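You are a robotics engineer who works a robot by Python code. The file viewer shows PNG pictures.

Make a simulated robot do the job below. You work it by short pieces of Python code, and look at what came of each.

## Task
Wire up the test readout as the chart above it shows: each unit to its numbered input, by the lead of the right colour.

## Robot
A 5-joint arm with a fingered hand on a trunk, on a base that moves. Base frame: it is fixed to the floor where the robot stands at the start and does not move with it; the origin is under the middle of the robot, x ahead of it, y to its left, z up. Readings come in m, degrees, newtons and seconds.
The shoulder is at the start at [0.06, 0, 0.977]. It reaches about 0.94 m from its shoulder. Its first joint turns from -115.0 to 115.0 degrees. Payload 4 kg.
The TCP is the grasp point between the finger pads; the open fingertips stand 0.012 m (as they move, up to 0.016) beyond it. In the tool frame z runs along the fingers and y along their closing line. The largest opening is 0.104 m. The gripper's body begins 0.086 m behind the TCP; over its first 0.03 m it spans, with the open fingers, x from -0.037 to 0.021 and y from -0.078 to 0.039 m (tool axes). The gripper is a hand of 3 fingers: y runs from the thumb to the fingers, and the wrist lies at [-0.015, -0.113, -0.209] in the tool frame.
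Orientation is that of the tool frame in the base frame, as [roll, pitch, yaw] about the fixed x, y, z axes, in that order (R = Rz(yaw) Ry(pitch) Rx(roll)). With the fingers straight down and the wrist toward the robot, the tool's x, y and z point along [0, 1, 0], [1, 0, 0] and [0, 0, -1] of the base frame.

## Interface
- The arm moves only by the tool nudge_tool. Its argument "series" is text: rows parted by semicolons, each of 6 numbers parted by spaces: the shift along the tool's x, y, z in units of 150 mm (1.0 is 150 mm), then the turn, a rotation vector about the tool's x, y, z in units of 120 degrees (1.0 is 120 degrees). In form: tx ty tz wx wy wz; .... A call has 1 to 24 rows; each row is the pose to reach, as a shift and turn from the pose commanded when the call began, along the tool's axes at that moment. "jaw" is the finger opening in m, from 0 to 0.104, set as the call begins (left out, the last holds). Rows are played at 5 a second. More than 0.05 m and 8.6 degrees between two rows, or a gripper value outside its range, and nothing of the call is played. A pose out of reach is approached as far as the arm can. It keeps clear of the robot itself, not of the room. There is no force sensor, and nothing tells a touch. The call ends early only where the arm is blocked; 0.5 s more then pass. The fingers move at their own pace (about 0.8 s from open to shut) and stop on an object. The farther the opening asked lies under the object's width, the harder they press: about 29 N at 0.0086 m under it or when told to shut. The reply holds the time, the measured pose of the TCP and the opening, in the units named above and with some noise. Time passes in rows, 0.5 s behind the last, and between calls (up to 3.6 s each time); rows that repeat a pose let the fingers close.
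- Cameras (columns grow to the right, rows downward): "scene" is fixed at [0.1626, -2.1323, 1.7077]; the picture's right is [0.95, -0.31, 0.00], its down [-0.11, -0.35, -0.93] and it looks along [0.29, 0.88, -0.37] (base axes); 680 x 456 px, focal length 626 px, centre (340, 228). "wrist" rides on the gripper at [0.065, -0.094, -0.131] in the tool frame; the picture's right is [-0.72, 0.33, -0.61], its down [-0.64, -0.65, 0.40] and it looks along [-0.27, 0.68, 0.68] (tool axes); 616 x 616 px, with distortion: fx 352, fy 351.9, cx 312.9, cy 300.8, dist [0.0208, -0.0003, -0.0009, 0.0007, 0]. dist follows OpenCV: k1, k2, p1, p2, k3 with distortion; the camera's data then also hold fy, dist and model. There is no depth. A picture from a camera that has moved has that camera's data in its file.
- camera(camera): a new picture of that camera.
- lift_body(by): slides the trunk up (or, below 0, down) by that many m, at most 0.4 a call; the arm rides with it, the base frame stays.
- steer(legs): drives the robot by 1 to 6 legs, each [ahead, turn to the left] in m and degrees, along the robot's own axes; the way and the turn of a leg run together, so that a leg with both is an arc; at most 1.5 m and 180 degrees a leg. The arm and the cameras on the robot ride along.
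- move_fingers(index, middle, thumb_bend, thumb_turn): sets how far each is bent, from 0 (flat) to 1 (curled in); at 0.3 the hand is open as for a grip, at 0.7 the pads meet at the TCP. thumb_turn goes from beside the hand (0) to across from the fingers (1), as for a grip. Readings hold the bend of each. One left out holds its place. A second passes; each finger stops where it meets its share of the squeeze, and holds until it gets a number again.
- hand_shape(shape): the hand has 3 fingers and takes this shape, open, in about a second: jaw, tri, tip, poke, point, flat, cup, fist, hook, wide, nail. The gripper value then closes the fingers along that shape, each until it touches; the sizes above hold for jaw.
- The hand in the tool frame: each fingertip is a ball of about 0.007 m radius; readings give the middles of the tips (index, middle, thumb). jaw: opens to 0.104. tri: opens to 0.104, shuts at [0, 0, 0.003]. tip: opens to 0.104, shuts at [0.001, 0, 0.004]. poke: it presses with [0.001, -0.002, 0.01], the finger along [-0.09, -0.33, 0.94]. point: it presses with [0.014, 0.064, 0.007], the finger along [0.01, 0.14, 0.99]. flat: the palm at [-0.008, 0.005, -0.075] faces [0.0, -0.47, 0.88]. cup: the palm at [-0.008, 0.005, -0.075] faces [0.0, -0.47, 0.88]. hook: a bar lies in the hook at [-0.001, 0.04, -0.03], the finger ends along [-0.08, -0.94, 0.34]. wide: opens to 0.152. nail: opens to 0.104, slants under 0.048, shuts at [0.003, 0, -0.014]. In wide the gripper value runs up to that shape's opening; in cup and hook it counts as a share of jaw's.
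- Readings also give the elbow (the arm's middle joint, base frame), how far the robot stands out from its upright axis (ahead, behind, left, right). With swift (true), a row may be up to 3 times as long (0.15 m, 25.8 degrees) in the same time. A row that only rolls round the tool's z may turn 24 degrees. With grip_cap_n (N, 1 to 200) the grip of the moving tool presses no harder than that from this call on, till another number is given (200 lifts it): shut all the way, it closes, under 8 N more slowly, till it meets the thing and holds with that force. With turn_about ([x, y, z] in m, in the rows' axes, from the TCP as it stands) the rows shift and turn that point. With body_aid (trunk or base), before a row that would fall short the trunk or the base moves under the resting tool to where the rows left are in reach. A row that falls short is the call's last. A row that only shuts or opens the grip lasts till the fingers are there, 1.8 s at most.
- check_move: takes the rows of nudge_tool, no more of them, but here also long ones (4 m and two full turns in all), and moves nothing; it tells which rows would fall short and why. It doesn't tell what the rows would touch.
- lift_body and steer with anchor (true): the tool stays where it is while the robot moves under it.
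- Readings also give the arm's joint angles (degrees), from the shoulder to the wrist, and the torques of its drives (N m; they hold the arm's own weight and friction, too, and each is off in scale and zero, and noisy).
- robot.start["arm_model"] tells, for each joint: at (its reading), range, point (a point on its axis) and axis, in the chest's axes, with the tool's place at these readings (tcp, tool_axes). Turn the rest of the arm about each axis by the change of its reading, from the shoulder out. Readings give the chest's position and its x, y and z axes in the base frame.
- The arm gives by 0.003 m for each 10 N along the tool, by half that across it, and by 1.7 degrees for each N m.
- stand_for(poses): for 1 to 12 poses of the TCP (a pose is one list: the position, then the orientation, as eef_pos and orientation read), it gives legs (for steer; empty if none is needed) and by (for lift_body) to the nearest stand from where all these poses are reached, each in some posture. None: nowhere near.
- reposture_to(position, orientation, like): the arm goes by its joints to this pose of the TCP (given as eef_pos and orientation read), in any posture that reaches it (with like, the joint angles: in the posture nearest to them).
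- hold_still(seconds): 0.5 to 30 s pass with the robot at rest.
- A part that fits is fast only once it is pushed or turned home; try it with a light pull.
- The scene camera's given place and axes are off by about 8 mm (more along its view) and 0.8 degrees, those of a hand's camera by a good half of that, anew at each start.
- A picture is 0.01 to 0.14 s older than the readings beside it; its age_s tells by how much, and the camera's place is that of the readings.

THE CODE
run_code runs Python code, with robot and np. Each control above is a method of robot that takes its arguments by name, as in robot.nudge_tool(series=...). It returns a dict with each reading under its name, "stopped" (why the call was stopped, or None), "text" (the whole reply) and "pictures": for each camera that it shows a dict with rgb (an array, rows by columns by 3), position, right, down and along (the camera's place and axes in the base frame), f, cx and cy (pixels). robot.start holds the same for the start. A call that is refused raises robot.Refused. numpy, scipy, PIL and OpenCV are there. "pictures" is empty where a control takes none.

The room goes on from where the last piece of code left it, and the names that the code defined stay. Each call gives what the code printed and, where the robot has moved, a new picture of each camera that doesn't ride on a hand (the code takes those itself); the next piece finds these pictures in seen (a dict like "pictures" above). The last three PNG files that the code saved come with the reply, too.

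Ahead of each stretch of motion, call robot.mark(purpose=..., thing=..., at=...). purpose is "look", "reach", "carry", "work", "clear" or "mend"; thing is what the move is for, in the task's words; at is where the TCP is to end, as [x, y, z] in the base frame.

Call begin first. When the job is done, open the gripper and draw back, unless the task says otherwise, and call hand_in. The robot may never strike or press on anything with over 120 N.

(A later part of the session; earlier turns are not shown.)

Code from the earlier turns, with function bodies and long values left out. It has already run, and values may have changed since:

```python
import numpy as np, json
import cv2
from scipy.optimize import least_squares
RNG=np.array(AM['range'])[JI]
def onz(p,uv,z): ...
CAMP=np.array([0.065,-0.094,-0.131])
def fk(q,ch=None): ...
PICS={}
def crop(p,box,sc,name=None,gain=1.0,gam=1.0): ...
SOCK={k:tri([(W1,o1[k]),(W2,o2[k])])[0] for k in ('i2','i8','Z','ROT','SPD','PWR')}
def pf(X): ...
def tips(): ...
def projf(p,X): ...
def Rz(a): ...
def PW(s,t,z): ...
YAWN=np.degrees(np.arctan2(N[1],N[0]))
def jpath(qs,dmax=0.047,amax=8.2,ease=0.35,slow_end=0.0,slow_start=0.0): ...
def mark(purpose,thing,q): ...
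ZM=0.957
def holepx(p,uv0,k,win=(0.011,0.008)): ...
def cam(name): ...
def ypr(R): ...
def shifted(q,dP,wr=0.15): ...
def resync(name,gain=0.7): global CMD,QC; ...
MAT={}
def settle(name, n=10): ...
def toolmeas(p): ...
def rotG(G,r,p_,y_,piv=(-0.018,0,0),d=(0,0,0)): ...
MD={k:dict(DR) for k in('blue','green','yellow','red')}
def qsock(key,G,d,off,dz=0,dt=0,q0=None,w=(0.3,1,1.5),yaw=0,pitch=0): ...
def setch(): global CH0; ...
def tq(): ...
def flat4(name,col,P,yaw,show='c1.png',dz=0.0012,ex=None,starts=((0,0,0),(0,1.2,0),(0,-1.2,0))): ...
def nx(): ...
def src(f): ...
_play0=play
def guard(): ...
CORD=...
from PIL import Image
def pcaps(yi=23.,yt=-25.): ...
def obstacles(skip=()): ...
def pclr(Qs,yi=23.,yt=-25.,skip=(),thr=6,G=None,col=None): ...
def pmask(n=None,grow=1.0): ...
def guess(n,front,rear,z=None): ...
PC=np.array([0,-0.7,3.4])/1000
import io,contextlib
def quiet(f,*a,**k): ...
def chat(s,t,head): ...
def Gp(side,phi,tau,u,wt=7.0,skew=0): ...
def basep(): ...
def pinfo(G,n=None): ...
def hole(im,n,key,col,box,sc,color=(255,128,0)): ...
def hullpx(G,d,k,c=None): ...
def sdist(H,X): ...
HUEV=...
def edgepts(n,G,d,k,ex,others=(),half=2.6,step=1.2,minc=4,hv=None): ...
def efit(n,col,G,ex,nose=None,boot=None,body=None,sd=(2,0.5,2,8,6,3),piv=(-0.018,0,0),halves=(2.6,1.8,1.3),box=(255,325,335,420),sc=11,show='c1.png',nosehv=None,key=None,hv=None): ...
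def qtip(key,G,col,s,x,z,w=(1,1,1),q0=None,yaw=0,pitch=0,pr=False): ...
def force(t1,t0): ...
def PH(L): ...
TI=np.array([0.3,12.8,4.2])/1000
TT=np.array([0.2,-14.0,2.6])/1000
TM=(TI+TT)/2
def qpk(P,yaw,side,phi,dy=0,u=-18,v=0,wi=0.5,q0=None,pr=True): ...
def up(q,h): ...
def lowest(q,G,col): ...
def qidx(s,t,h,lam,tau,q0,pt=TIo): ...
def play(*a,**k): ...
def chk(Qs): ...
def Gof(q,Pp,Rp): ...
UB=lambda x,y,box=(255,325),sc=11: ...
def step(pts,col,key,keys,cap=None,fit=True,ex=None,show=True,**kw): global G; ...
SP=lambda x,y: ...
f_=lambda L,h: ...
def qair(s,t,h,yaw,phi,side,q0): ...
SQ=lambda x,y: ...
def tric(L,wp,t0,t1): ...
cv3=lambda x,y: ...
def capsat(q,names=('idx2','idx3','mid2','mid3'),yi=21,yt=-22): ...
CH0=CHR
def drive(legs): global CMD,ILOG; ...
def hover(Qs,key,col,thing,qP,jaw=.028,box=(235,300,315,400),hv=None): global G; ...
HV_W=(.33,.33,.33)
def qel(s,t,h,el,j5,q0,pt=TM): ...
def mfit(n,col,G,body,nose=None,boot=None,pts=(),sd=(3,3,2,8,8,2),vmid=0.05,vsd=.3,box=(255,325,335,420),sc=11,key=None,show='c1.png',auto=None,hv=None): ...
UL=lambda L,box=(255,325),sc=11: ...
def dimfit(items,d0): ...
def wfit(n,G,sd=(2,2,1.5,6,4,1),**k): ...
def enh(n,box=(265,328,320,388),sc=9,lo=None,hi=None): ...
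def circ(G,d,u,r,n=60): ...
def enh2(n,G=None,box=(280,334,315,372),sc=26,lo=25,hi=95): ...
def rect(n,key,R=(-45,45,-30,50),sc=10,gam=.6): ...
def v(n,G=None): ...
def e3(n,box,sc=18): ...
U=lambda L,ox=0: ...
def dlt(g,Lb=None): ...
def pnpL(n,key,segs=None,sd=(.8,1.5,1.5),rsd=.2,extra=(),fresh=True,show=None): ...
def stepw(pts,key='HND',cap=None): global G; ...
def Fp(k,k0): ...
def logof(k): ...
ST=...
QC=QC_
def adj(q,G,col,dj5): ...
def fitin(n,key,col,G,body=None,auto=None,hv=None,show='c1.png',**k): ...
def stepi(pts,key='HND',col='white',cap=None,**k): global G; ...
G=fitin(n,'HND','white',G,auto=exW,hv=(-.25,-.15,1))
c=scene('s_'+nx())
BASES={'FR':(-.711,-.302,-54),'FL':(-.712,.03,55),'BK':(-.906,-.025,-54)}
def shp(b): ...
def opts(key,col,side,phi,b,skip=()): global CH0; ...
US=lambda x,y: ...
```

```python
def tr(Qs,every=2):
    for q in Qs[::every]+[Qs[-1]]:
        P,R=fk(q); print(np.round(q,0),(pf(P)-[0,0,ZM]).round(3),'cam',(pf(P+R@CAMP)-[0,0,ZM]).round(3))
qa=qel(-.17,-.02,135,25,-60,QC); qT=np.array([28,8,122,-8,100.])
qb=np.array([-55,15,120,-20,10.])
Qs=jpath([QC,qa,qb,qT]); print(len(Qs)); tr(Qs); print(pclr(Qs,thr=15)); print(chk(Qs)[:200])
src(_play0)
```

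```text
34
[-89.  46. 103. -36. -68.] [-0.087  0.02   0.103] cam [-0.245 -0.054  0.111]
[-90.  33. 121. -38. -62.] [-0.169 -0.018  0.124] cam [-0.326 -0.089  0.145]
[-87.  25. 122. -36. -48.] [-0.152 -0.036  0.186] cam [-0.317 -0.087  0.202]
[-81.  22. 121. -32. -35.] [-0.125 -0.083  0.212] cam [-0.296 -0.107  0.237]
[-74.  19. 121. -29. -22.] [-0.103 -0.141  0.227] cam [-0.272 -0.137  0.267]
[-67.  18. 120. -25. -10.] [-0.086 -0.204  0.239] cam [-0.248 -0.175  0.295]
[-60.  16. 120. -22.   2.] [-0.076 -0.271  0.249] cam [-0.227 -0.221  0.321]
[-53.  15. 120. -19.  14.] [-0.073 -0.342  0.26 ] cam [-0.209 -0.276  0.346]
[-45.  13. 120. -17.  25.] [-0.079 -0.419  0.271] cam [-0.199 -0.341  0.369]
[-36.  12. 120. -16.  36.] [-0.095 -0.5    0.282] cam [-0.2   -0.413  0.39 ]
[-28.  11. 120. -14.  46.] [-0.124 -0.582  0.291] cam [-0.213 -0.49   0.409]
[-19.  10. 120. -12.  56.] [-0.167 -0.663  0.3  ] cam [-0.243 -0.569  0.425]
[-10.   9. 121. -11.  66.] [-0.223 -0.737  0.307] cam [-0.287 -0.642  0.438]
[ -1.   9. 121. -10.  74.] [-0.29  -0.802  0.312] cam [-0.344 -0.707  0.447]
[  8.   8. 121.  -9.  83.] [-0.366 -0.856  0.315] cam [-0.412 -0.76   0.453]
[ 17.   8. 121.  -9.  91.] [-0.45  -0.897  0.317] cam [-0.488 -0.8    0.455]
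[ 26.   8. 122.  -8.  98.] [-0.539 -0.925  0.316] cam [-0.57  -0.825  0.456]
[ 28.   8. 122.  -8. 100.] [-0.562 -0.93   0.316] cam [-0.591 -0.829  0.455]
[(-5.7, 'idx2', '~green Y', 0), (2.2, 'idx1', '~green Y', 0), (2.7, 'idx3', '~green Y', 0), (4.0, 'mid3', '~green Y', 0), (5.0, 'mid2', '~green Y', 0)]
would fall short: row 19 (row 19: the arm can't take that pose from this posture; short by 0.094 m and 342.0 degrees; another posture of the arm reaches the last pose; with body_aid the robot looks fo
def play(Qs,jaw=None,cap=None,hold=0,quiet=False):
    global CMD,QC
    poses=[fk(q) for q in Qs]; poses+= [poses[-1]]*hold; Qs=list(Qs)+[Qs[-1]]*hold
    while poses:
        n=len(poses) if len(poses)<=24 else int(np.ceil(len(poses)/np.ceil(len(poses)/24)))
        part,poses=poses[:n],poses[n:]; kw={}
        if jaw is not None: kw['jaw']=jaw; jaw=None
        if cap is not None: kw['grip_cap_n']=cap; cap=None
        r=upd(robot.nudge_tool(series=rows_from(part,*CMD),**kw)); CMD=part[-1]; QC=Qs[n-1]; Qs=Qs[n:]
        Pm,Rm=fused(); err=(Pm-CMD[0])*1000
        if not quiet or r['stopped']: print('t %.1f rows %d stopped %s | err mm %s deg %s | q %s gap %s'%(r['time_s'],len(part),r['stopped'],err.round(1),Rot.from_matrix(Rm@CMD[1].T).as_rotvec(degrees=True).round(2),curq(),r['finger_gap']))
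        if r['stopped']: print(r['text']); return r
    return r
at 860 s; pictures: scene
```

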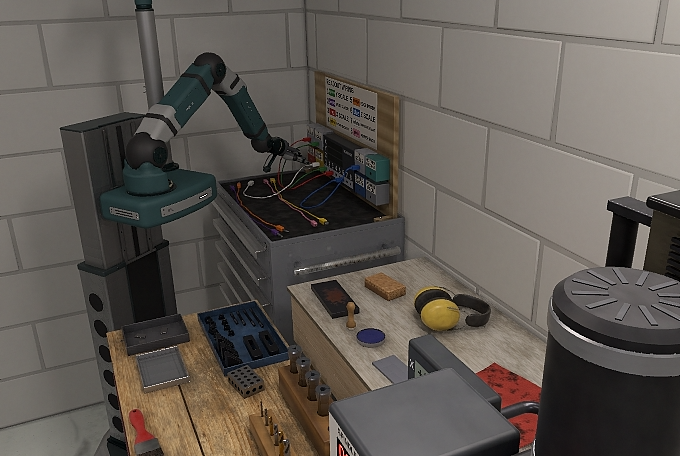

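```python
for qT in ([-10,0,135,-30,100],[-10,-5,135,-35,100],[-10,5,140,-25,100],[-10,0,130,-10,100],[-10,-10,135,-10,100],[-10,-10,140,0,100],[-10,-10,130,20,100]):
    P,R=fk(qT); sh=np.array([-.675,-.35]); print(qT,(pf(P)-[0,0,ZM]).round(3),'r %.2f'%np.linalg.norm(pf(P)[:2]-sh),'el %.0f'%np.degrees(np.arcsin(-(R@[0,.6,.8])[2])))
print(ST['stands out'],ST['trunk travel left (down, up)'])
```

```text
[-10, 0, 135, -30, 100] [-0.259 -0.708  0.366] r 0.55 el 15
[-10, -5, 135, -35, 100] [-0.265 -0.702  0.434] r 0.54 el 5
[-10, 5, 140, -25, 100] [-0.282 -0.685  0.258] r 0.52 el 30
[-10, 0, 130, -10, 100] [-0.259 -0.708  0.332] r 0.55 el 30
[-10, -10, 135, -10, 100] [-0.285 -0.683  0.379] r 0.51 el 25
[-10, -10, 140, 0, 100] [-0.317 -0.652  0.298] r 0.47 el 40
[-10, -10, 130, 20, 100] [-0.314 -0.654  0.32 ] r 0.47 el 50
[0.286, 0.286, 0.738, 0.326] [-0.764, 0.226]
at 860 s; pictures: none, as the robot has not moved
```

```python
qa=qel(-.17,-.025,135,25,-60,QC); qT=np.array([-12,-6,130,16,100.]); qb=np.array([-62,12,124,-14,5.])
Qs=jpath([QC,qa,qb,qT]); print(len(Qs)); print(chk(Qs[:14])[:60]); print(chk(Qs)[:300]); tr(Qs,3)
```

```text
31
every row is in reach
fingertips at the last pose, as now be
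would fall short: row 20 (row 20: the arm can't take that pose from this posture; short by 0.055 m and 331.0 degrees; another posture of the arm reaches the last pose; with body_aid the robot looks for a place from which the rows are in reach)
fingertips at the last pose, as now bent (base frame): [
[-88.  46. 103. -36. -68.] [-0.087  0.018  0.103] cam [-0.244 -0.055  0.11 ]
[-89.  28. 123. -38. -56.] [-0.168 -0.025  0.161] cam [-0.329 -0.088  0.176]
[-81.  21. 124. -31. -36.] [-0.142 -0.085  0.203] cam [-0.311 -0.11   0.234]
[-73.  17. 124. -23. -18.] [-0.125 -0.161  0.215] cam [-0.288 -0.149  0.275]
[-64.  13. 124. -16.   1.] [-0.12  -0.237  0.228] cam [-0.264 -0.196  0.316]
[-56.   9. 124.  -9.  19.] [-0.122 -0.311  0.249] cam [-0.244 -0.253  0.36 ]
[-47.   5. 125.  -3.  36.] [-0.136 -0.386  0.268] cam [-0.232 -0.323  0.398]
[-38.   2. 126.   2.  54.] [-0.16  -0.461  0.282] cam [-0.235 -0.402  0.428]
[-29.  -1. 128.   7.  70.] [-0.197 -0.533  0.292] cam [-0.256 -0.485  0.449]
[-20.  -4. 129.  12.  87.] [-0.245 -0.6    0.298] cam [-0.296 -0.565  0.46 ]
[-12.  -6. 130.  16. 100.] [-0.294 -0.65   0.299] cam [-0.345 -0.624  0.463]
[-12.  -6. 130.  16. 100.] [-0.294 -0.65   0.299] cam [-0.345 -0.624  0.463]
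at 860 s; pictures: scene
```

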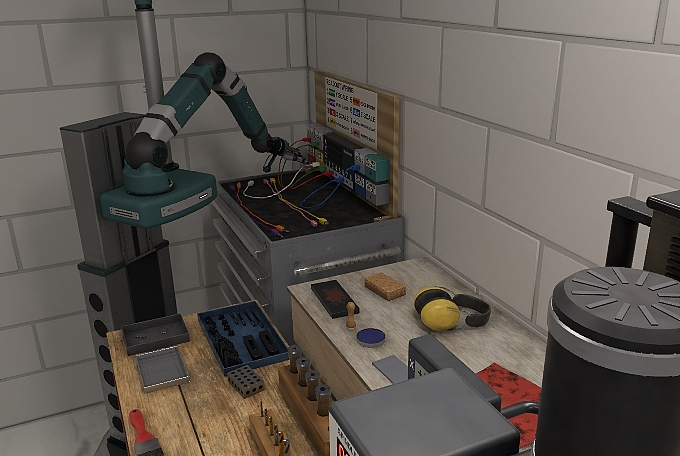

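```python
mark('reach','white lead',qT); play(Qs[:15]); t_=chk(Qs[15:]); print(t_[:80])
if t_.startswith('every'):
    play(Qs[15:]); drive([[-.297,109]])
n=nx(); settle(n); Image.fromarray(PICS[n]['rgb']).save('c1.png')
```

```text
t 863.3 rows 15 stopped None | err mm [0.6 0.8 0.4] deg [-0.02  0.12 -0.04] | q [-58.4  10.2 124.  -11.   12.7] gap 0.0286
every row is in reach
fingertips at the last pose, as now bent (base frame): [[0
t 867.1 rows 16 stopped None | err mm [0.4 0.8 1.3] deg [-0.22 -0.09  0.2 ] | q [-12.   -6.2 130.   16.   99.8] gap 0.0286
872.3 stopped None base [-0.9612 -0.2977 54.9897] err [-0.1 -0.2  1.3]
at 872 s; pictures: scene, c1.png
```

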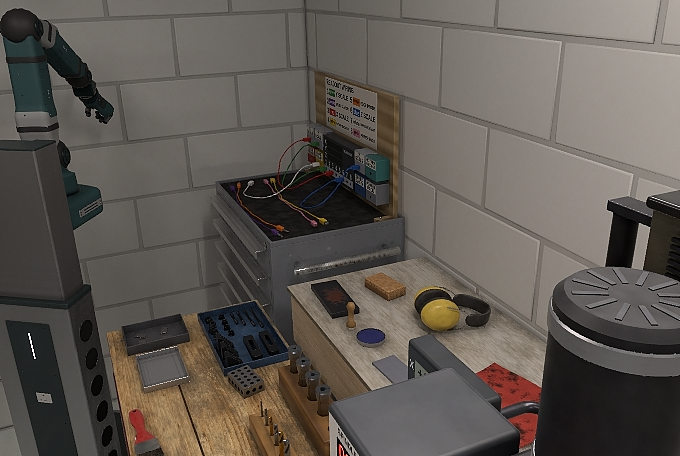

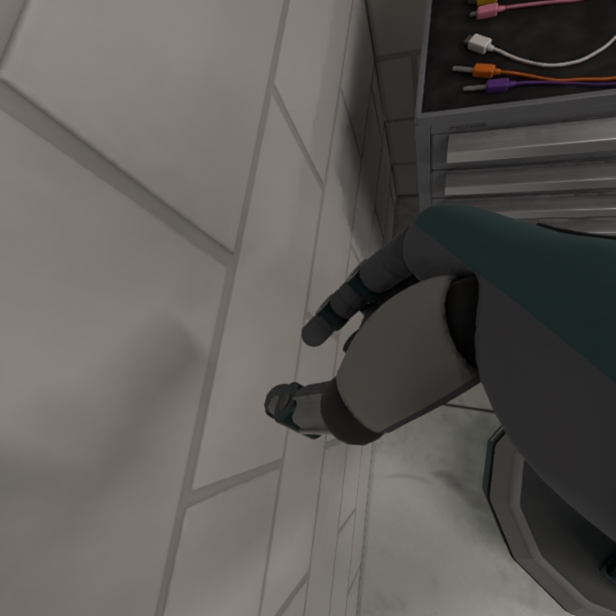

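```python
crop(PICS[n],(445,0,525,100),11,gam=.7).save('c1.png')
cw=cam(n); A=onz(cw,np.array([470,39.5]),ZM+.008); B=onz(cw,np.array([491,47]),ZM+.008); print(pf(A),pf(B),np.degrees(np.arctan2(*(pf(A)-pf(B))[[1,0]])))
def withbase(b):
    off=Rz(b[2]-basep()[2])@(pf(CH0[0])-np.r_[basep()[:2],pf(CH0[0])[2]]); return chat(b[0]+off[0],b[1]+off[1],b[2])
@contextlib.contextmanager
def atbase(b):
    global CH0
    old=CH0; CH0=withbase(b)
    try: yield
    finally: CH0=old
FL=(-.712,.045,55)
with atbase(FL):
  for phi in (45,52):
    for tau,sk in ((8,0),(12,0),(12,-8),(12,8),(12,12),(8,14),(15,10)):
        g=Gp(1,phi,tau,-20,1.4+27.4*np.sin(np.radians(tau)),sk); q,e=qsock('i7',g,MD['white'],-.0086,q0=[80,52,88,-20,80],w=(3,3,1)); 
        print(phi,tau,sk,q.round(0),e,[c for c in pclr([q],14,-14,skip=tuple(MAT),thr=4) if c[2][0]!='~'][:3],end=' '); quiet(pinfo,g); R=g[1].T; print((R@(TI-g[0])*1000).round(1),(R@(TT-g[0])*1000).round(1))
```

```text
[-0.2456  0.127   0.9679] [-0.2663  0.0983  0.9679] 54.171222528728514
45 8 0 [84. 52. 87. -9. 68.] [ 0.9 -0.7 12.6] [] [-19.2 -13.3   1.1] [-20.4  13.1   5.9]
45 12 0 [84. 52. 86. -5. 71.] [ 0.8 -0.6 10.1] [] [-19.2 -13.1   1.1] [-20.4  12.9   7.7]
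45 12 -8 [84. 52. 85. -5. 72.] [ 1.4 -1.  17.2] [] [-21.1 -13.1   1.1] [-18.6  12.8   7.7]
45 12 8 [84. 52. 86. -5. 71.] [ 0.3 -0.1  3. ] [(3.7, 'th1', 'in i6', 0)] [-17.4 -12.9   1.1] [-22.2  12.7   7.7]
45 12 12 [83. 51. 87. -5. 70.] [-0.   0.  -0.6] [(1.9, 'th1', 'in i6', 0)] [-16.5 -12.7   1.1] [-23.1  12.5   7.7]
45 8 14 [83. 52. 88. -9. 66.] [ 0. -0.  0.] [(2.2, 'th1', 'in i6', 0)] [-16.  -12.7   1.1] [-23.6  12.6   5.9]
45 15 10 [83. 51. 86. -3. 73.] [-0.1  0.  -0.8] [(2.0, 'th1', 'in i6', 0)] [-17.  -12.6   1.1] [-22.6  12.4   9.1]
52 8 0 [ 84.  53.  91. -18.  73.] [ 0.7 -0.4 10.6] [] [-19.2 -13.3   1.2] [-20.5  13.1   5.8]
52 12 0 [ 84.  52.  90. -15.  77.] [ 0.6 -0.4  8.4] [] [-19.2 -13.2   1.2] [-20.5  12.9   7.6]
52 12 -8 [ 84.  52.  89. -14.  77.] [ 1.  -0.8 15.8] [] [-21.  -13.1   1.2] [-18.7  12.8   7.6]
52 12 8 [ 83.  52.  90. -15.  76.] [ 0.1 -0.   1.1] [(2.7, 'th1', 'in i6', 0)] [-17.4 -12.9   1.2] [-22.3  12.7   7.6]
52 12 12 [ 83.  52.  90. -15.  75.] [-0.2  0.1 -2.5] [(0.8, 'th1', 'in i6', 0)] [-16.5 -12.7   1.2] [-23.2  12.5   7.6]
52 8 14 [ 83.  52.  91. -19.  72.] [-0.2  0.1 -2.3] [(0.8, 'th1', 'in i6', 0)] [-16.  -12.7   1.2] [-23.7  12.6   5.8]
52 15 10 [ 83.  52.  90. -12.  79.] [-0.2  0.1 -2.4] [(1.2, 'th1', 'in i6', 0)] [-16.9 -12.6   1.2] [-22.7  12.4   9. ]
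at 872 s; pictures: c1.png
```

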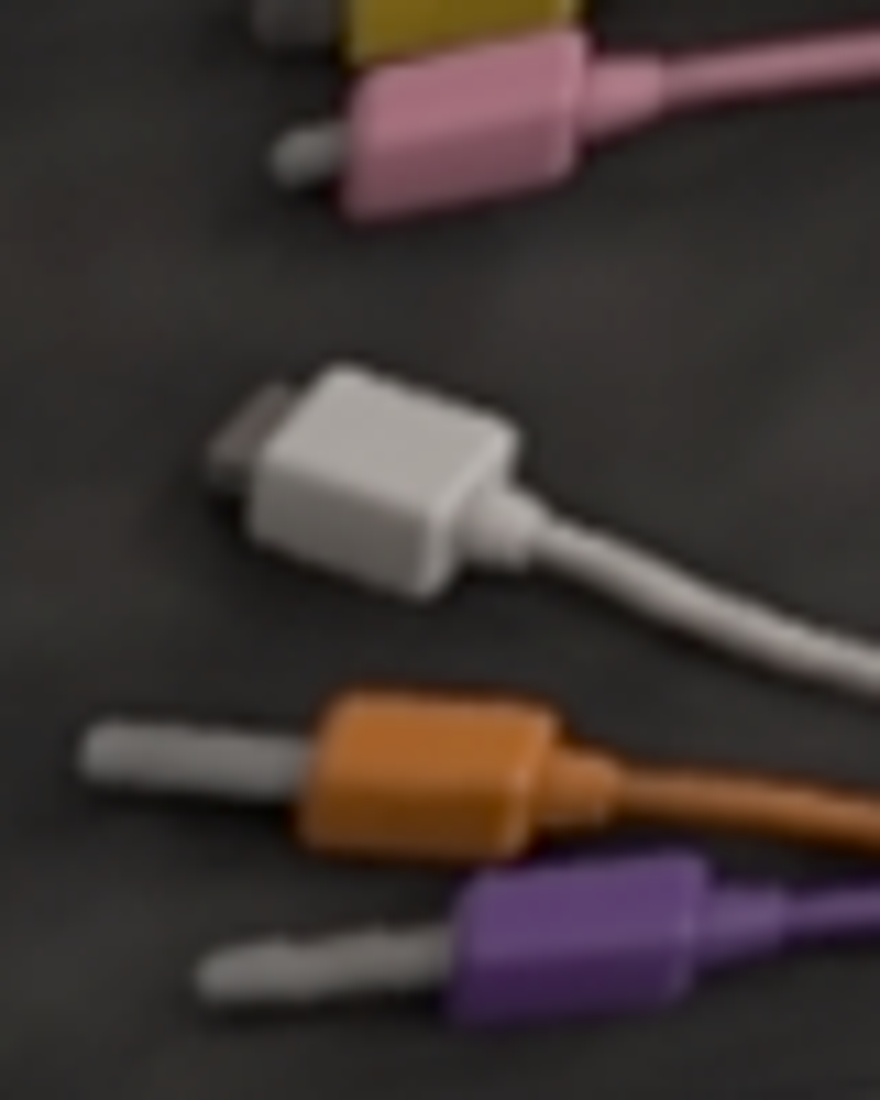

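```python
NOEX=np.zeros((616,616),np.uint8)
P_,y_=PW(-.248,.123,ZM+.0078),YAWN+54
g,(P_,y_)=flat4(n,'white',P_,y_,ex=NOEX,show='c1.png'); MAT['whiteL']=(P_,y_)
def plan(key,sock,side,phi,tau,b,u=-19,wi=1.4,q0=None,dyaw=0,PR=None,pr=True):
    "pinch with the thumb high by tau; what it gives at the socket from base b"
    P,y=MAT[key] if PR is None else PR; col=key[:-1]; q=QC if q0 is None else q0; y=y+dyaw
    def tt(dy):
        nonlocal q
        q=qpk(P,y,side,phi,dy=dy,u=u,wi=wi,q0=q,pr=False); M=Rz(y+dy).T@fk(q)[1]; return np.degrees(np.arctan2(-M[2,1],-M[1,1]*side))
    a,b_=0,-side*5; fa,fb=tt(a)-tau,tt(b_)-tau
    for _ in range(5):
        if abs(fb)<.05: break
        a,b_,fa=b_,b_-fb*(b_-a)/(fb-fa),fb; fb=tt(b_)-tau
    q=qpk(P,y,side,phi,dy=b_,u=u,wi=wi,q0=q,pr=pr); g=Gof(q,P,Rz(y))
    with atbase(b):
        qs,e=qsock(sock,g,MD[col],-MD[col]['Ln'],q0=[b[2]-np.degrees(np.arctan2(pf(SOCK[sock])[1]-b[1],-b[0])),52,88,-15,q[4]],w=(3,3,1))
        if pr: print('  dy %.1f'%b_,'socket q',qs.round(0),'rpy err',e,[c[:3] for c in pclr([qs],14,-14,skip=tuple(MAT),thr=4) if c[2][0]!='~'][:3],'| mat',[c[:3] for c in pclr([q],21,-21,skip=(key,),thr=3)] if 0 else '')
    if pr: print('  mat',[c[:3] for c in pclr([q],21,-21,skip=(key,),thr=4)])
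    return q,g
for phi,tau in ((52,8),(52,11),(48,11)): qP,g=plan('whiteL','i7',1,phi,tau,FL,q0=[28,55,85,-15,75])
```

```text
flat [-0.2474  0.1255] yaw 54.5 moved [2.4 1. ] 0.5 rms 18.0
theta -173.8 nose down 39.1 left side down 7.9 front XHD [ -0.  517.5 307.6] index [-226.   458.   277.6] thumb [-245.2  488.2  302.1]
q [ 29.5  64.1  79.  -18.3  71.9] tau 8.0 index [-15.9 -12.8   1.4] thumb [-22.1  12.8   6. ]
  dy 10.8 socket q [ 83.  52.  91. -18.  72.] rpy err [ 0.  -0.   0.7] [(2.2, 'th1', 'in i6')] | mat 
  mat [(0.3, 'idx1', 'mat')]
q [ 29.5  63.8  78.5 -15.5  74.7] tau 11.0 index [-16.3 -12.8   1.4] thumb [-21.7  12.8   7.4]
  dy 9.1 socket q [ 83.  52.  90. -16.  75.] rpy err [ 0.  -0.   0.7] [(2.3, 'th1', 'in i6')] | mat 
  mat [(-0.2, 'idx1', 'mat')]
q [ 29.5  63.4  76.6 -10.2  71.6] tau 11.0 index [-16.  -12.7   1.4] thumb [-22.   12.7   7.5]
  dy 10.3 socket q [ 83.  52.  88. -10.  72.] rpy err [ 0.1 -0.   0.7] [(2.3, 'th1', 'in i6')] | mat 
  mat [(-0.2, 'idx1', 'mat')]
at 872 s; pictures: c1.png
```

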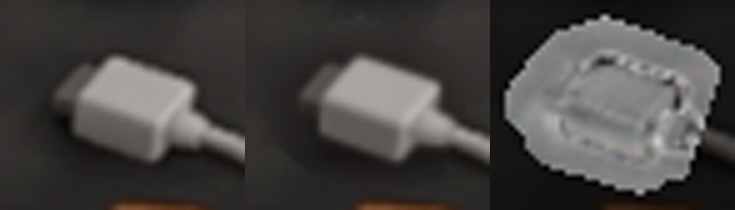

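```python
qP,g=plan('whiteL','i7',1,52,7,FL,q0=[28,55,85,-15,75],u=-19.5)
qH=up(qP,20); qm=np.array([16,30,108,-5,85.]); Qs=jpath([QC,qm,up(qP,70),qH],slow_end=.02); tr(Qs,3); print(pclr(Qs,thr=10),chk(Qs)[:30])
HV_W
```

```text
q [ 29.5  64.1  79.3 -19.3  70.9] tau 7.0 index [-16.3 -12.9   1.4] thumb [-22.7  12.9   5.6]
  dy 11.3 socket q [ 83.  52.  91. -20.  71.] rpy err [ 0.  -0.   0.7] [(2.2, 'th1', 'in i6')] | mat 
  mat [(0.4, 'idx1', 'mat'), (3.7, 'th1', 'orangeL')]
[-10.  -4. 129.  14.  99.] [-0.747  0.209  0.291] cam [-0.758  0.153  0.455]
[  2.  11. 121.   5.  94.] [-0.616  0.214  0.246] cam [-0.648  0.16   0.409]
[ 13.  25. 112.  -3.  87.] [-0.489  0.194  0.196] cam [-0.541  0.147  0.355]
[22. 39. 99. -8. 79.] [-0.367  0.155  0.146] cam [-0.441  0.117  0.299]
[ 30.  55.  84. -14.  71.] [-0.26   0.107  0.085] cam [-0.356  0.081  0.228]
[ 30.  62.  81. -18.  71.] [-0.259  0.107  0.032] cam [-0.356  0.081  0.175]
[] every row is in reach
fingerti
at 872 s; pictures: scene
```

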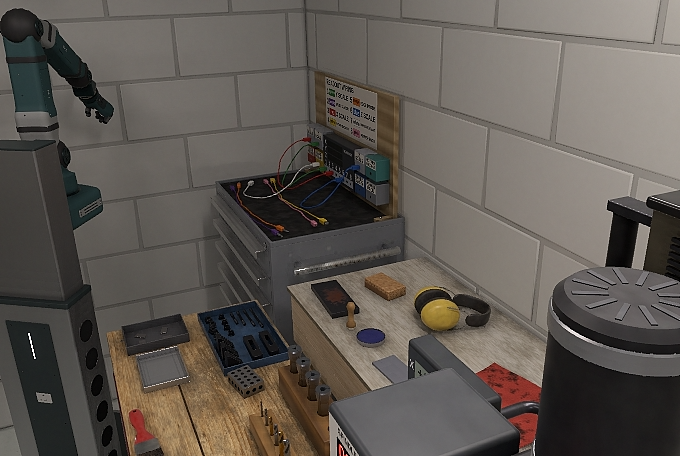

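```python
def boxat(n,X,w=40,h=48):
    u=projf(cam(n),X)[0]; return (int(u[0])-w,int(u[1])-h,int(u[0])+w,int(u[1])+h)
def hover2(Qs,key,thing,qP,jaw=.028,hv=None):
    global G
    col=key[:-1]; mark('reach',thing,qP)
    if len(Qs): play(Qs,jaw=jaw,cap=6.5)
    n=nx(); settle(n); print(n,tips().round(4).tolist())
    G,(P2,y2)=flat4(n,col,*MAT[key],ex=pmask(n),show='c2.png'); Pt,Rt=toolmeas(PICS[n])
    Gn=efit(n,col,G,pmask(n),sd=(4,4,.5,3,3,8),box=boxat(n,P2+Rz(y2)@[-.012,0,0],45,50),sc=9,hv=hv); print(ypr(Rz(YAWN).T@Rt@Gn[1]), (pf(Pt+Rt@Gn[0])-[0,0,ZM]).round(4)); MAT[key]=(P2,y2); return n
n=hover2(Qs,'whiteL','white lead',qP,hv=HV_W); Image.fromarray(PICS[n]['rgb']).save('c3.png')
```

```text
t 875.7 rows 15 stopped None | err mm [-0.6  3.7  2.7] deg [ 0.2  -0.3   0.22] | q [ 29.3  61.4  80.6 -18.2  70.9] gap 0.0286
w455 [[0.0, 0.0213, 0.0041], [-0.0075, -0.003, -0.0464], [0.0006, -0.0221, 0.0034]]
flat [-0.2474  0.1264] yaw 54.1 moved [0.7 0.5] -0.3 rms 16.9
theta 154.5 nose down 46.8 left side down -23.5 front XHD [ -9.3 -12.8  29.4] index [-12.1 -19.4  22.1] thumb [-21.1  22.6  28.2]
efit [ 0.  -0.1  0.   0.  -0.   0.2  0. ] sd [0.6 0.3 0.5 3.  2.9 1.6 0.2] n 27 0 rms px 0.08
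tau 6.9  phi 50.9 skew 11.6 index [-12.1 -19.3  22.1] thumb [-21.   22.8  28.1]
[54.3 -0.   0. ] [-0.2474  0.1263  0.0078]
at 876 s; pictures: scene, c2.png, c1.png, c3.png
```

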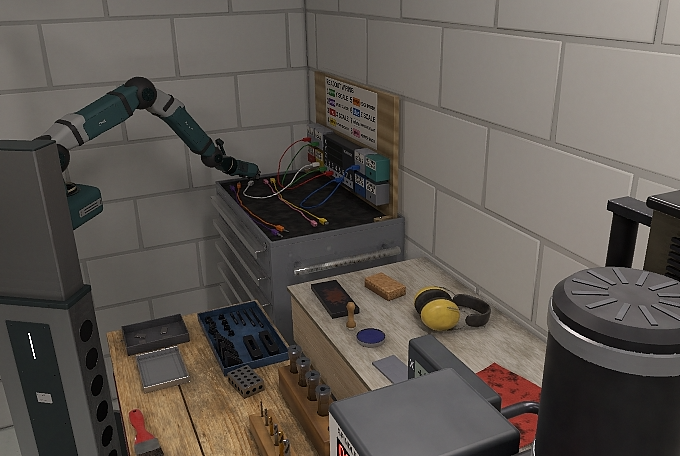

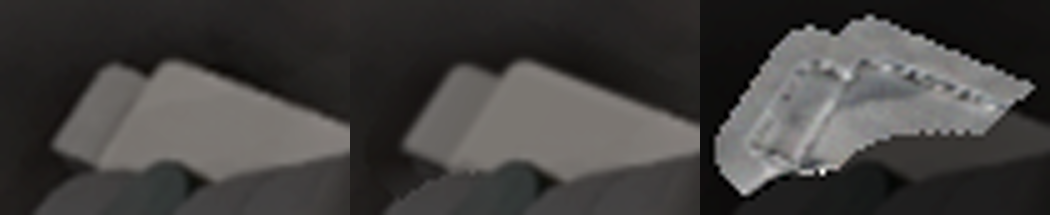

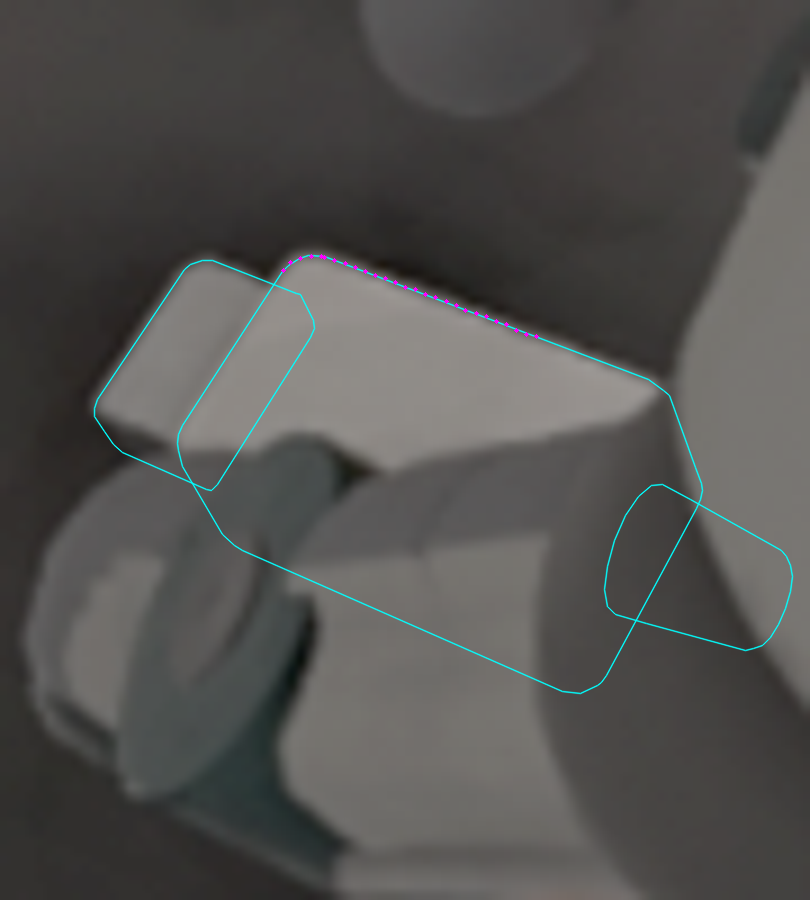

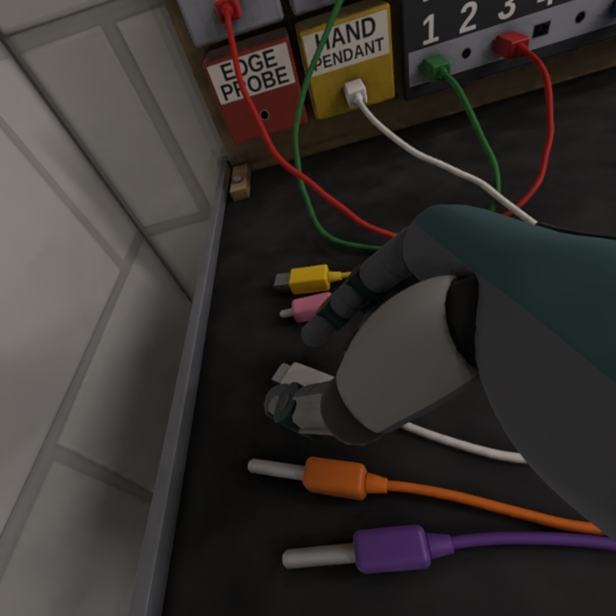

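```python
resync(n,.9); qP,g=plan('whiteL','i7',1,52,7,FL,q0=qP,u=-19.5,wi=1.6)
play([up(qP,9),qP]); n=nx(); settle(n); print(force(tq(),tq()))
Pt,Rt=toolmeas(PICS[n]); G0_=(Rt.T@(MAT['whiteL'][0]-Pt),Rt.T@Rz(MAT['whiteL'][1])); G,PR=flat4(n,'white',*MAT['whiteL'],ex=pmask(n),show='c2.png'); pinfo(G,n); crop(PICS[n],(245,320,335,420),9,gam=.7).save('c1.png')
```

```text
q [ 29.5  64.2  79.2 -19.3  70.9] tau 7.0 index [-16.2 -12.8   1.6] thumb [-22.8  12.8   5.8]
  dy 11.7 socket q [ 83.  52.  91. -20.  71.] rpy err [ 0.  -0.   0.3] [(2.0, 'th1', 'in i6')] | mat 
  mat [(0.6, 'idx1', 'mat'), (3.4, 'th1', 'orangeL')]
t 876.5 rows 2 stopped None | err mm [ 0.5 -0.8  0.6] deg [-0.29 -0.08  0.1 ] | q [ 29.5  64.   79.3 -19.1  70.6] gap 0.0286
[ 0.  0. -0.]
flat [-0.2471  0.125 ] yaw 54.2 moved [-0.9 -1.1] 0.1 rms 11.6
theta 154.8 nose down 46.3 left side down -23.7 front XHD [ 9.3 -9.  18.2] index [-14.2 -21.    0.5] thumb [-23.1  21.    6.5]
tau 6.9  phi 50.4 skew 11.6 index [-14.2 -21.    0.5] thumb [-23.1  21.    6.5]
at 877 s; pictures: scene, c2.png, c1.png
```

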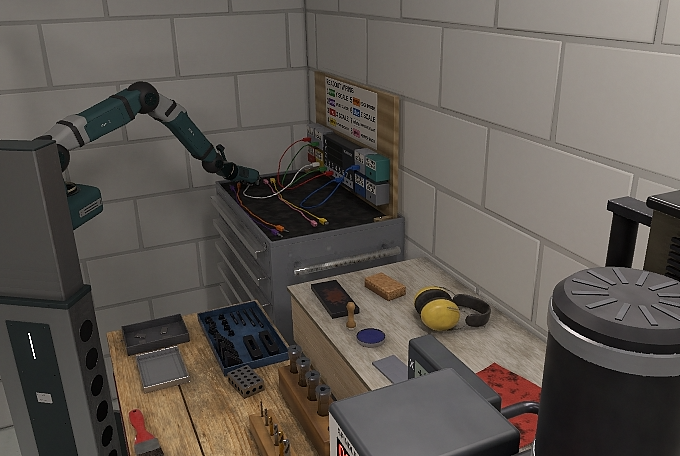

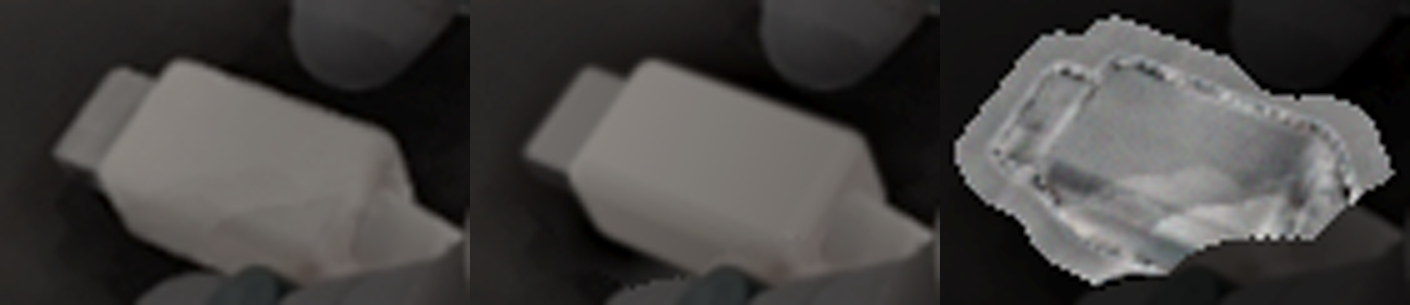

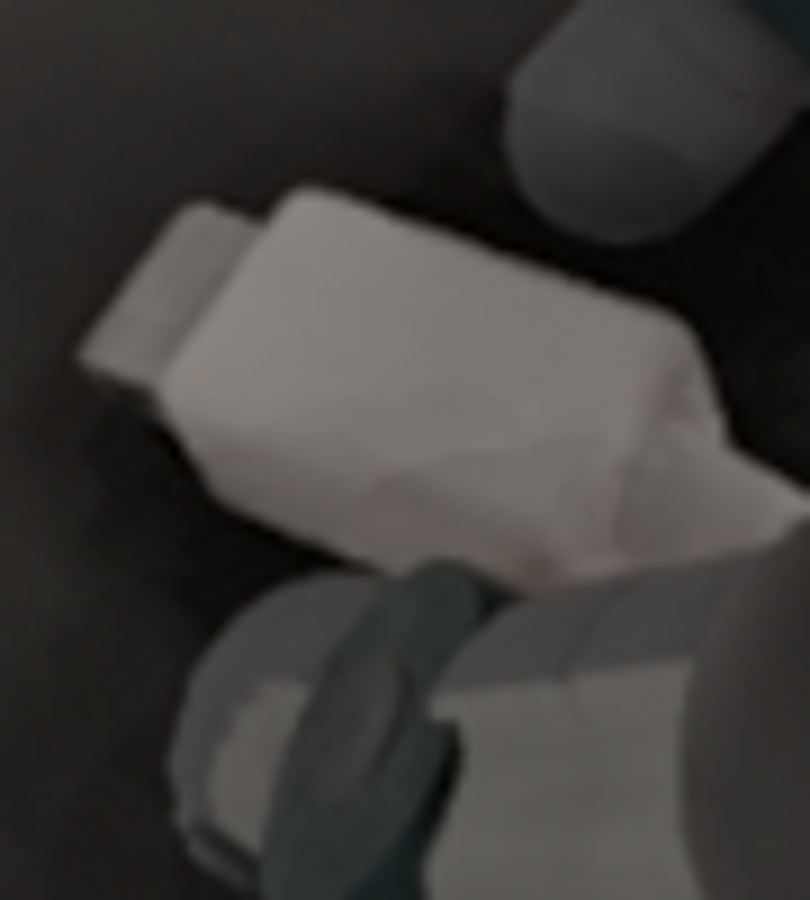

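```python
MAT['whiteL']=PR
play([QC],jaw=0,cap=6.5); n=nx(); settle(n)
def tfit(n,col,G,sd=(2,2,1.5,6,5,4),nosehv=None,hv=None,box=(245,320,335,420),sc=9,key=None,**k):
    "thumb-left pinch: outline of body and nose, plug centred between the pads"
    d=MD[col]; po=lambda x:rotG(G,x[3],x[4],x[5],piv=(-.018,0,0),d=x[:3]); x=np.zeros(7); mid=(TI+TT)/2; ex=pmask(n); A2=lambda a:np.zeros((0,2)) if a is None else np.array(a,float)
    for h in k.get('halves',(3.0,1.8,1.3)):
        Xb=np.vstack([A2(k.get('body')),edgepts(n,po(x),d,0,ex,others=(1,2,3),half=h,hv=hv or HUEV[col])]); Xn=A2(k.get('nose'))
        if nosehv is not None: Xn=np.vstack([Xn,edgepts(n,po(x),d,1,ex,others=(0,),half=h,hv=nosehv,minc=3)])
        def f(x):
            g=po(x); r=np.r_[(sdist(hullpx(g,d,0),Xb)-x[6])/0.6,(sdist(hullpx(g,d,1),Xn))/0.5 if len(Xn) else []]
            return np.r_[r/(1+r**2/1.5)**.25,x/np.r_[sd,0.2],((g[1].T@(mid-g[0]))[1]*1000)/k.get('vsd',.5)]
        r=least_squares(f,x,x_scale=[1,1,1,2,2,2,.3],jac='3-point'); x=r.x
    sdv=np.sqrt(np.diag(np.linalg.inv(r.jac.T@r.jac))); Gn=po(x); print('tfit',x.round(1),'sd',sdv.round(1),'n',len(Xb),len(Xn),'rms px %.2f'%np.sqrt(np.mean((sdist(hullpx(Gn,d,0),Xb)-x[6])**2))); pinfo(Gn,n)
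    if k.get('show','c1.png'):
        im=np.array(crop(PICS[n],box,sc,gam=0.6)); px=lambda U:np.round((U-box[:2]+.5)*sc).astype(np.int32)
        for j in (0,1,2): cv2.polylines(im,[px(hullpx(Gn,d,j))],True,(0,255,255),1,cv2.LINE_AA)
        for u in px(np.vstack([Xb,Xn])): cv2.circle(im,tuple(int(a) for a in u),2,(255,0,255),-1)
        if key: hole(im,n,key,col,box,sc)
        Image.fromarray(im).save(k.get('show','c1.png'))
    return Gn
G=tfit(n,'white',G,nosehv=(.33,.33,.33))
def atsock(key,col,G,b,w=(3,3,1),q0=None):
    with atbase(b):
        qs,e=qsock(key,G,MD[col],-MD[col]['Ln'],q0=q0 or [b[2]-np.degrees(np.arctan2(pf(SOCK[key])[1]-b[1],-b[0])),52,88,-15,QC[4]],w=w)
        print('socket q',qs.round(0),'rpy err',e,[c[:3] for c in pclr([qs],14,-14,skip=tuple(MAT),thr=4) if c[2][0]!='~'][:3]); return qs
atsock('i7','white',G,FL);
```

```text
t 878.0 rows 1 stopped None | err mm [ 0.8 -1.3  0.8] deg [-0.26 -0.13  0.05] | q [ 29.6  64.   79.3 -19.2  70.6] gap 0.0127
settled after 4
tfit [ 0.5  0.5 -0.7  3.2 -0.   5.7  0.1] sd [0.4 0.3 0.7 1.4 0.9 0.5 0.1] n 37 30 rms px 0.15
tau 3.6  phi 51.0 skew 5.9 index [-18.1 -12.8   3.2] thumb [-22.3  14.9   5. ]
socket q [ 84.  53.  91. -22.  68.] rpy err [ 0.4 -0.3  7.4] []
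at 878 s; pictures: scene, c1.png
```

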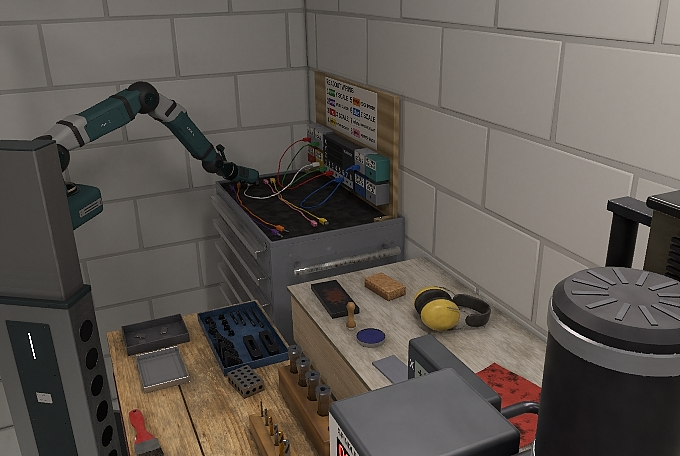

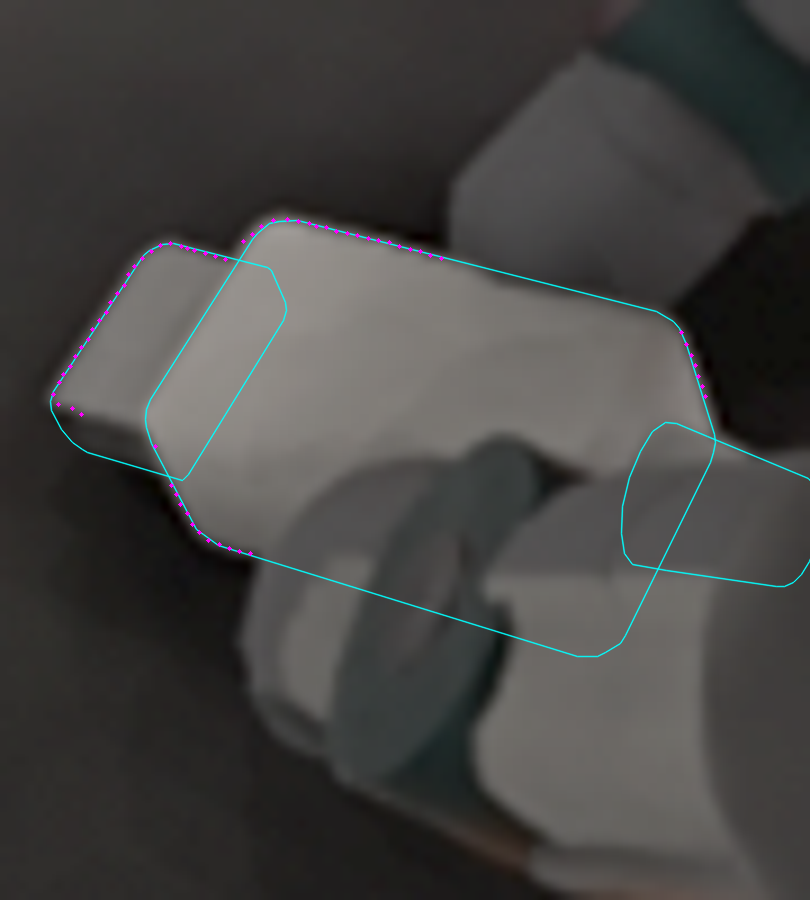

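```python
elof=lambda q:np.degrees(np.arcsin(-(fk(q)[1]@[0,.6,.8])[2]))
el0,j50=elof(QC),QC[4]; print(el0)
with atbase(FL): qS=qtip('i7',G,'white',-10,0,0,w=(3,3,1),q0=[83,52,90,-20,70]); XS=fk(qS)[0]
robot.mark(purpose='carry',thing='white lead',at=[round(float(v),4) for v in XS])
q1=qel(-.32,-.05,170,el0,j50,QC); Qs=jpath([QC,up(QC,25),qel(-.275,.07,100,el0,j50,QC),q1],slow_start=.008); print(chk(Qs)[:22]); play(Qs)
n=nx(); settle(n); G=tfit(n,'white',G,nosehv=(.33,.33,.33),hv=(.33,.33,.33)); Image.fromarray(PICS[n]['rgb']).save('c2.png')
```

```text
34.180496839175156
every row is in reach

t 880.1 rows 8 stopped None | err mm [ 0.  -1.2  0.8] deg [-0.24 -0.07  0.03] | q [ 40.2  30.  113.6 -19.4  70.7] gap 0.0133
tfit [ 0.5 -0.  -0.5  1.1 -3.4  0.4  0. ] sd [0.4 0.4 0.7 1.4 0.9 0.5 0.1] n 36 35 rms px 0.36
tau 2.8  phi 47.7 skew 5.3 index [-18.4 -12.5   3.7] thumb [-22.5  14.7   5.4]
at 880 s; pictures: scene, c1.png, c2.png
```

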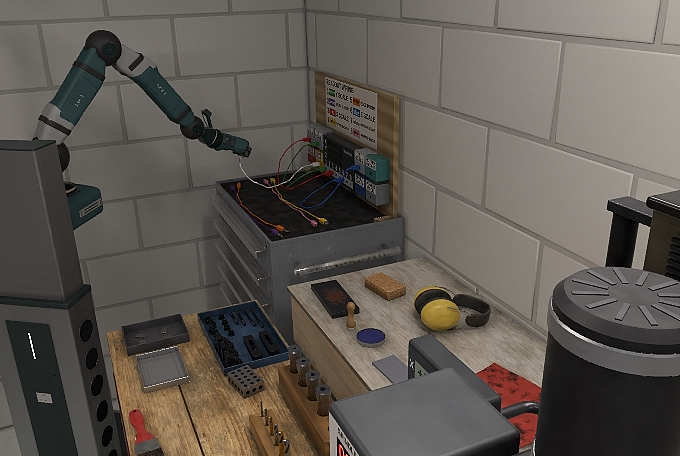

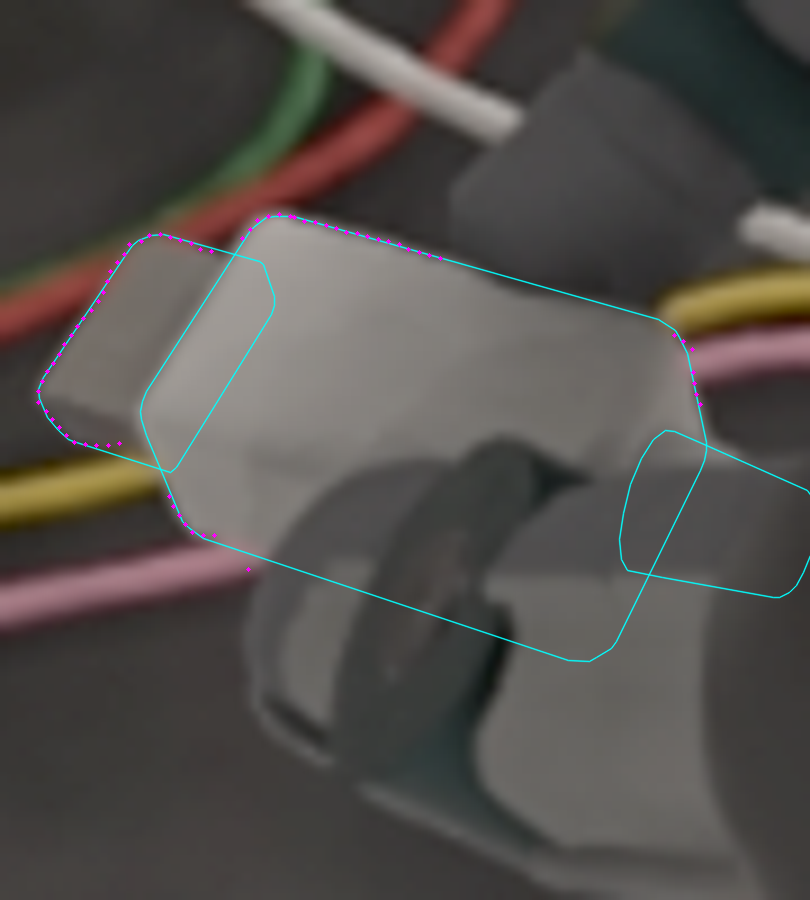

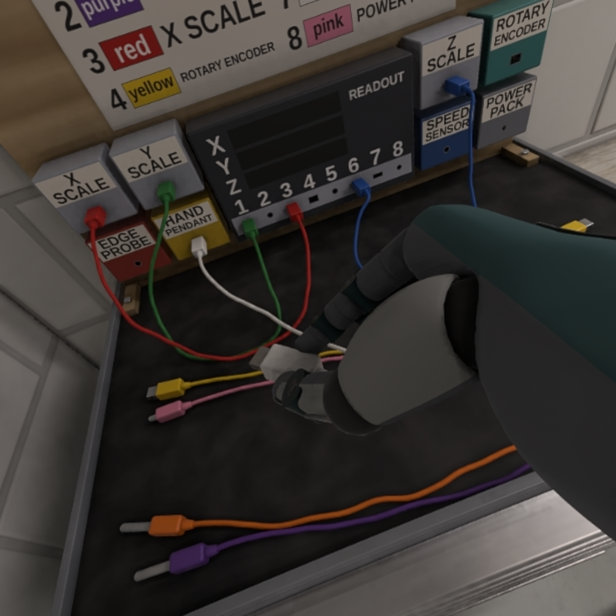

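```python
drive([[.208,-3.4]])
q2=qel(-.29,-.11,185,el0,j50,QC); Qs=jpath([QC,q2]); print(chk(Qs)[:22]); play(Qs)
b=basep(); v=np.array([-.712,.036])-b[:2]; hd=np.degrees(np.arctan2(v[1],v[0])); print(np.linalg.norm(v),hd,2*(hd-b[2]))
drive([[float(np.linalg.norm(v)),float(2*(hd-b[2]))]])
n=nx(); settle(n); G=tfit(n,'white',G,nosehv=(.33,.33,.33),hv=(.33,.33,.33)); Image.fromarray(PICS[n]['rgb']).save('c2.png'); atsock('i7','white',G,basep());
```

```text
882.1 stopped None base [-0.841  -0.13   51.1897] err [-0.7 -1.5  0.7]
every row is in reach

t 883.9 rows 6 stopped None | err mm [-1.7 -1.9  1.7] deg [-0.18 -0.36  0.07] | q [ 58.9  12.4 140.  -28.6  70.7] gap 0.0133
0.2102308255228048 52.148919467879296 1.9184389357585871
885.8 stopped None base [-0.7064  0.034  53.0897] err [-0.9 -1.3  2.2]
settled after 6
tfit [ 0.1 -0.1  0.1 -0.1  0.8  0.1  0. ] sd [0.3 0.4 0.7 1.3 0.8 0.5 0.1] n 41 37 rms px 0.13
tau 2.8  phi 48.5 skew 5.3 index [-18.5 -12.4   3.6] thumb [-22.9  14.3   6.2]
socket q [ 82.  51.  94. -21.  65.] rpy err [ 0.6 -0.4  9.6] []
at 886 s; pictures: scene, c1.png, c2.png
```

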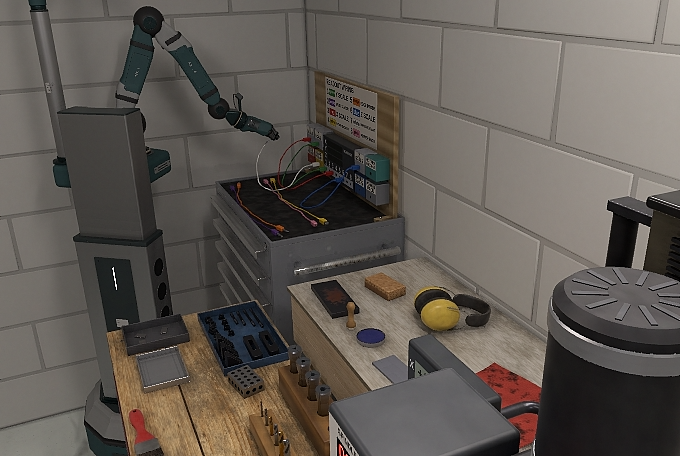

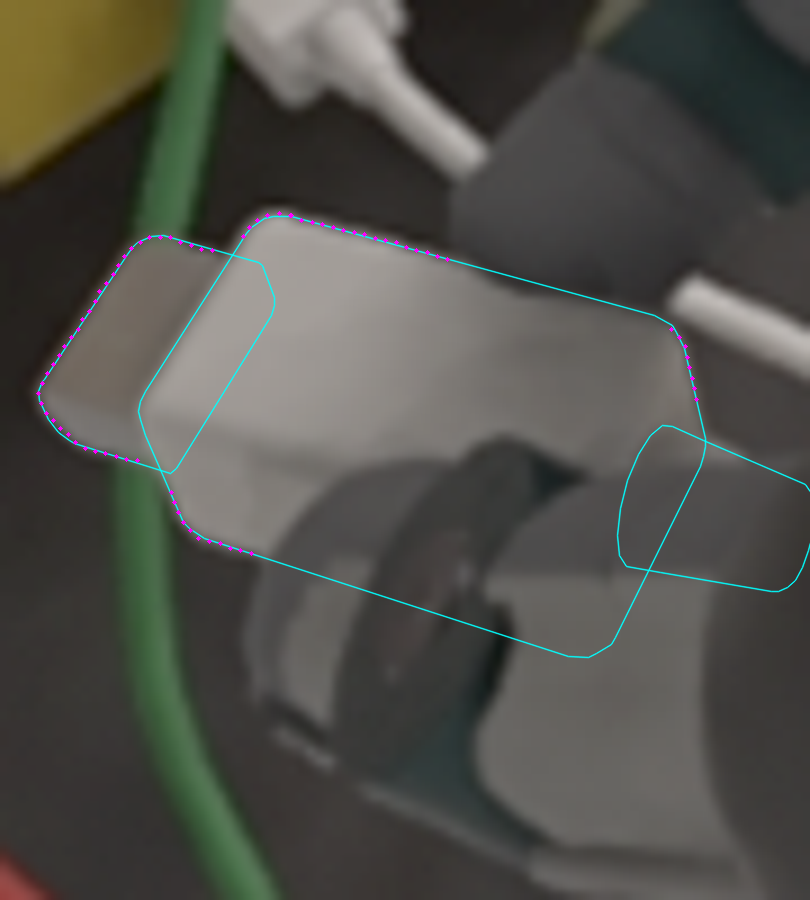

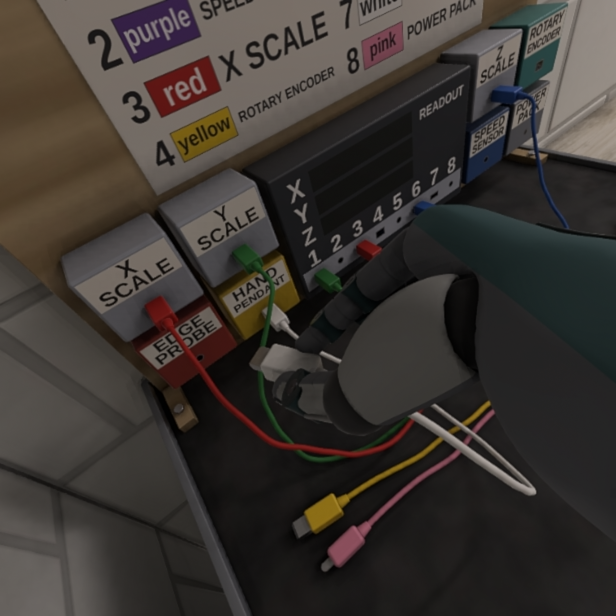

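```python
MAT.pop('whiteL',None)
for w in ((3,3,1),(3,1,1),(2,1,1),(1,1,1),(2,.6,1)):
    q=qtip('i7',G,'white',-10,0,0,w=w,q0=[82,52,90,-20,66]); print(w,q.round(1),ypr(Rz(YAWN).T@fk(q)[1]@G[1]))
WI=(2,1,1)
qS=qtip('i7',G,'white',-10,0,1,w=WI,q0=[82,52,90,-20,66]); qa=qtip('i7',G,'white',-35,-6,25,w=WI,q0=qS); qb=qel(-.17,-.11,165,el0,j50,QC)
Qs=jpath([QC,qb,qa,qS],slow_end=.012); print(len(Qs),pclr(Qs,14,-14,thr=8,G=G,col='white'),chk(Qs)[:22])
print(pclr([qtip('i7',G,'white',s,x,0,w=WI,q0=qS) for s,x in ((0,0),(3,0),(3,-5),(8.6,-5))],14,-14,thr=8))
```

```text
(3, 3, 1) [ 82.3  49.2  97.7 -23.1  65.3] [ 8.9 -0.4  0.5]
(3, 1, 1) [ 82.3  49.8  98.6 -26.6  66.8] [ 8.1 -2.7  0.3]
(2, 1, 1) [ 82.3  49.7  98.5 -26.   67.3] [ 7.8 -2.7  0.9]
(1, 1, 1) [ 82.3  49.3  98.  -23.2  69.7] [ 6.4 -2.3  3.6]
(2, 0.6, 1) [ 82.3  50.6  99.6 -30.7  69.2] [ 6.9 -5.8  0.6]
10 [] every row is in reach

[(1.1, 'th1', 'in i6', 3), (6.5, 'th2', 'in i6', 3)]
at 886 s; pictures: scene
```

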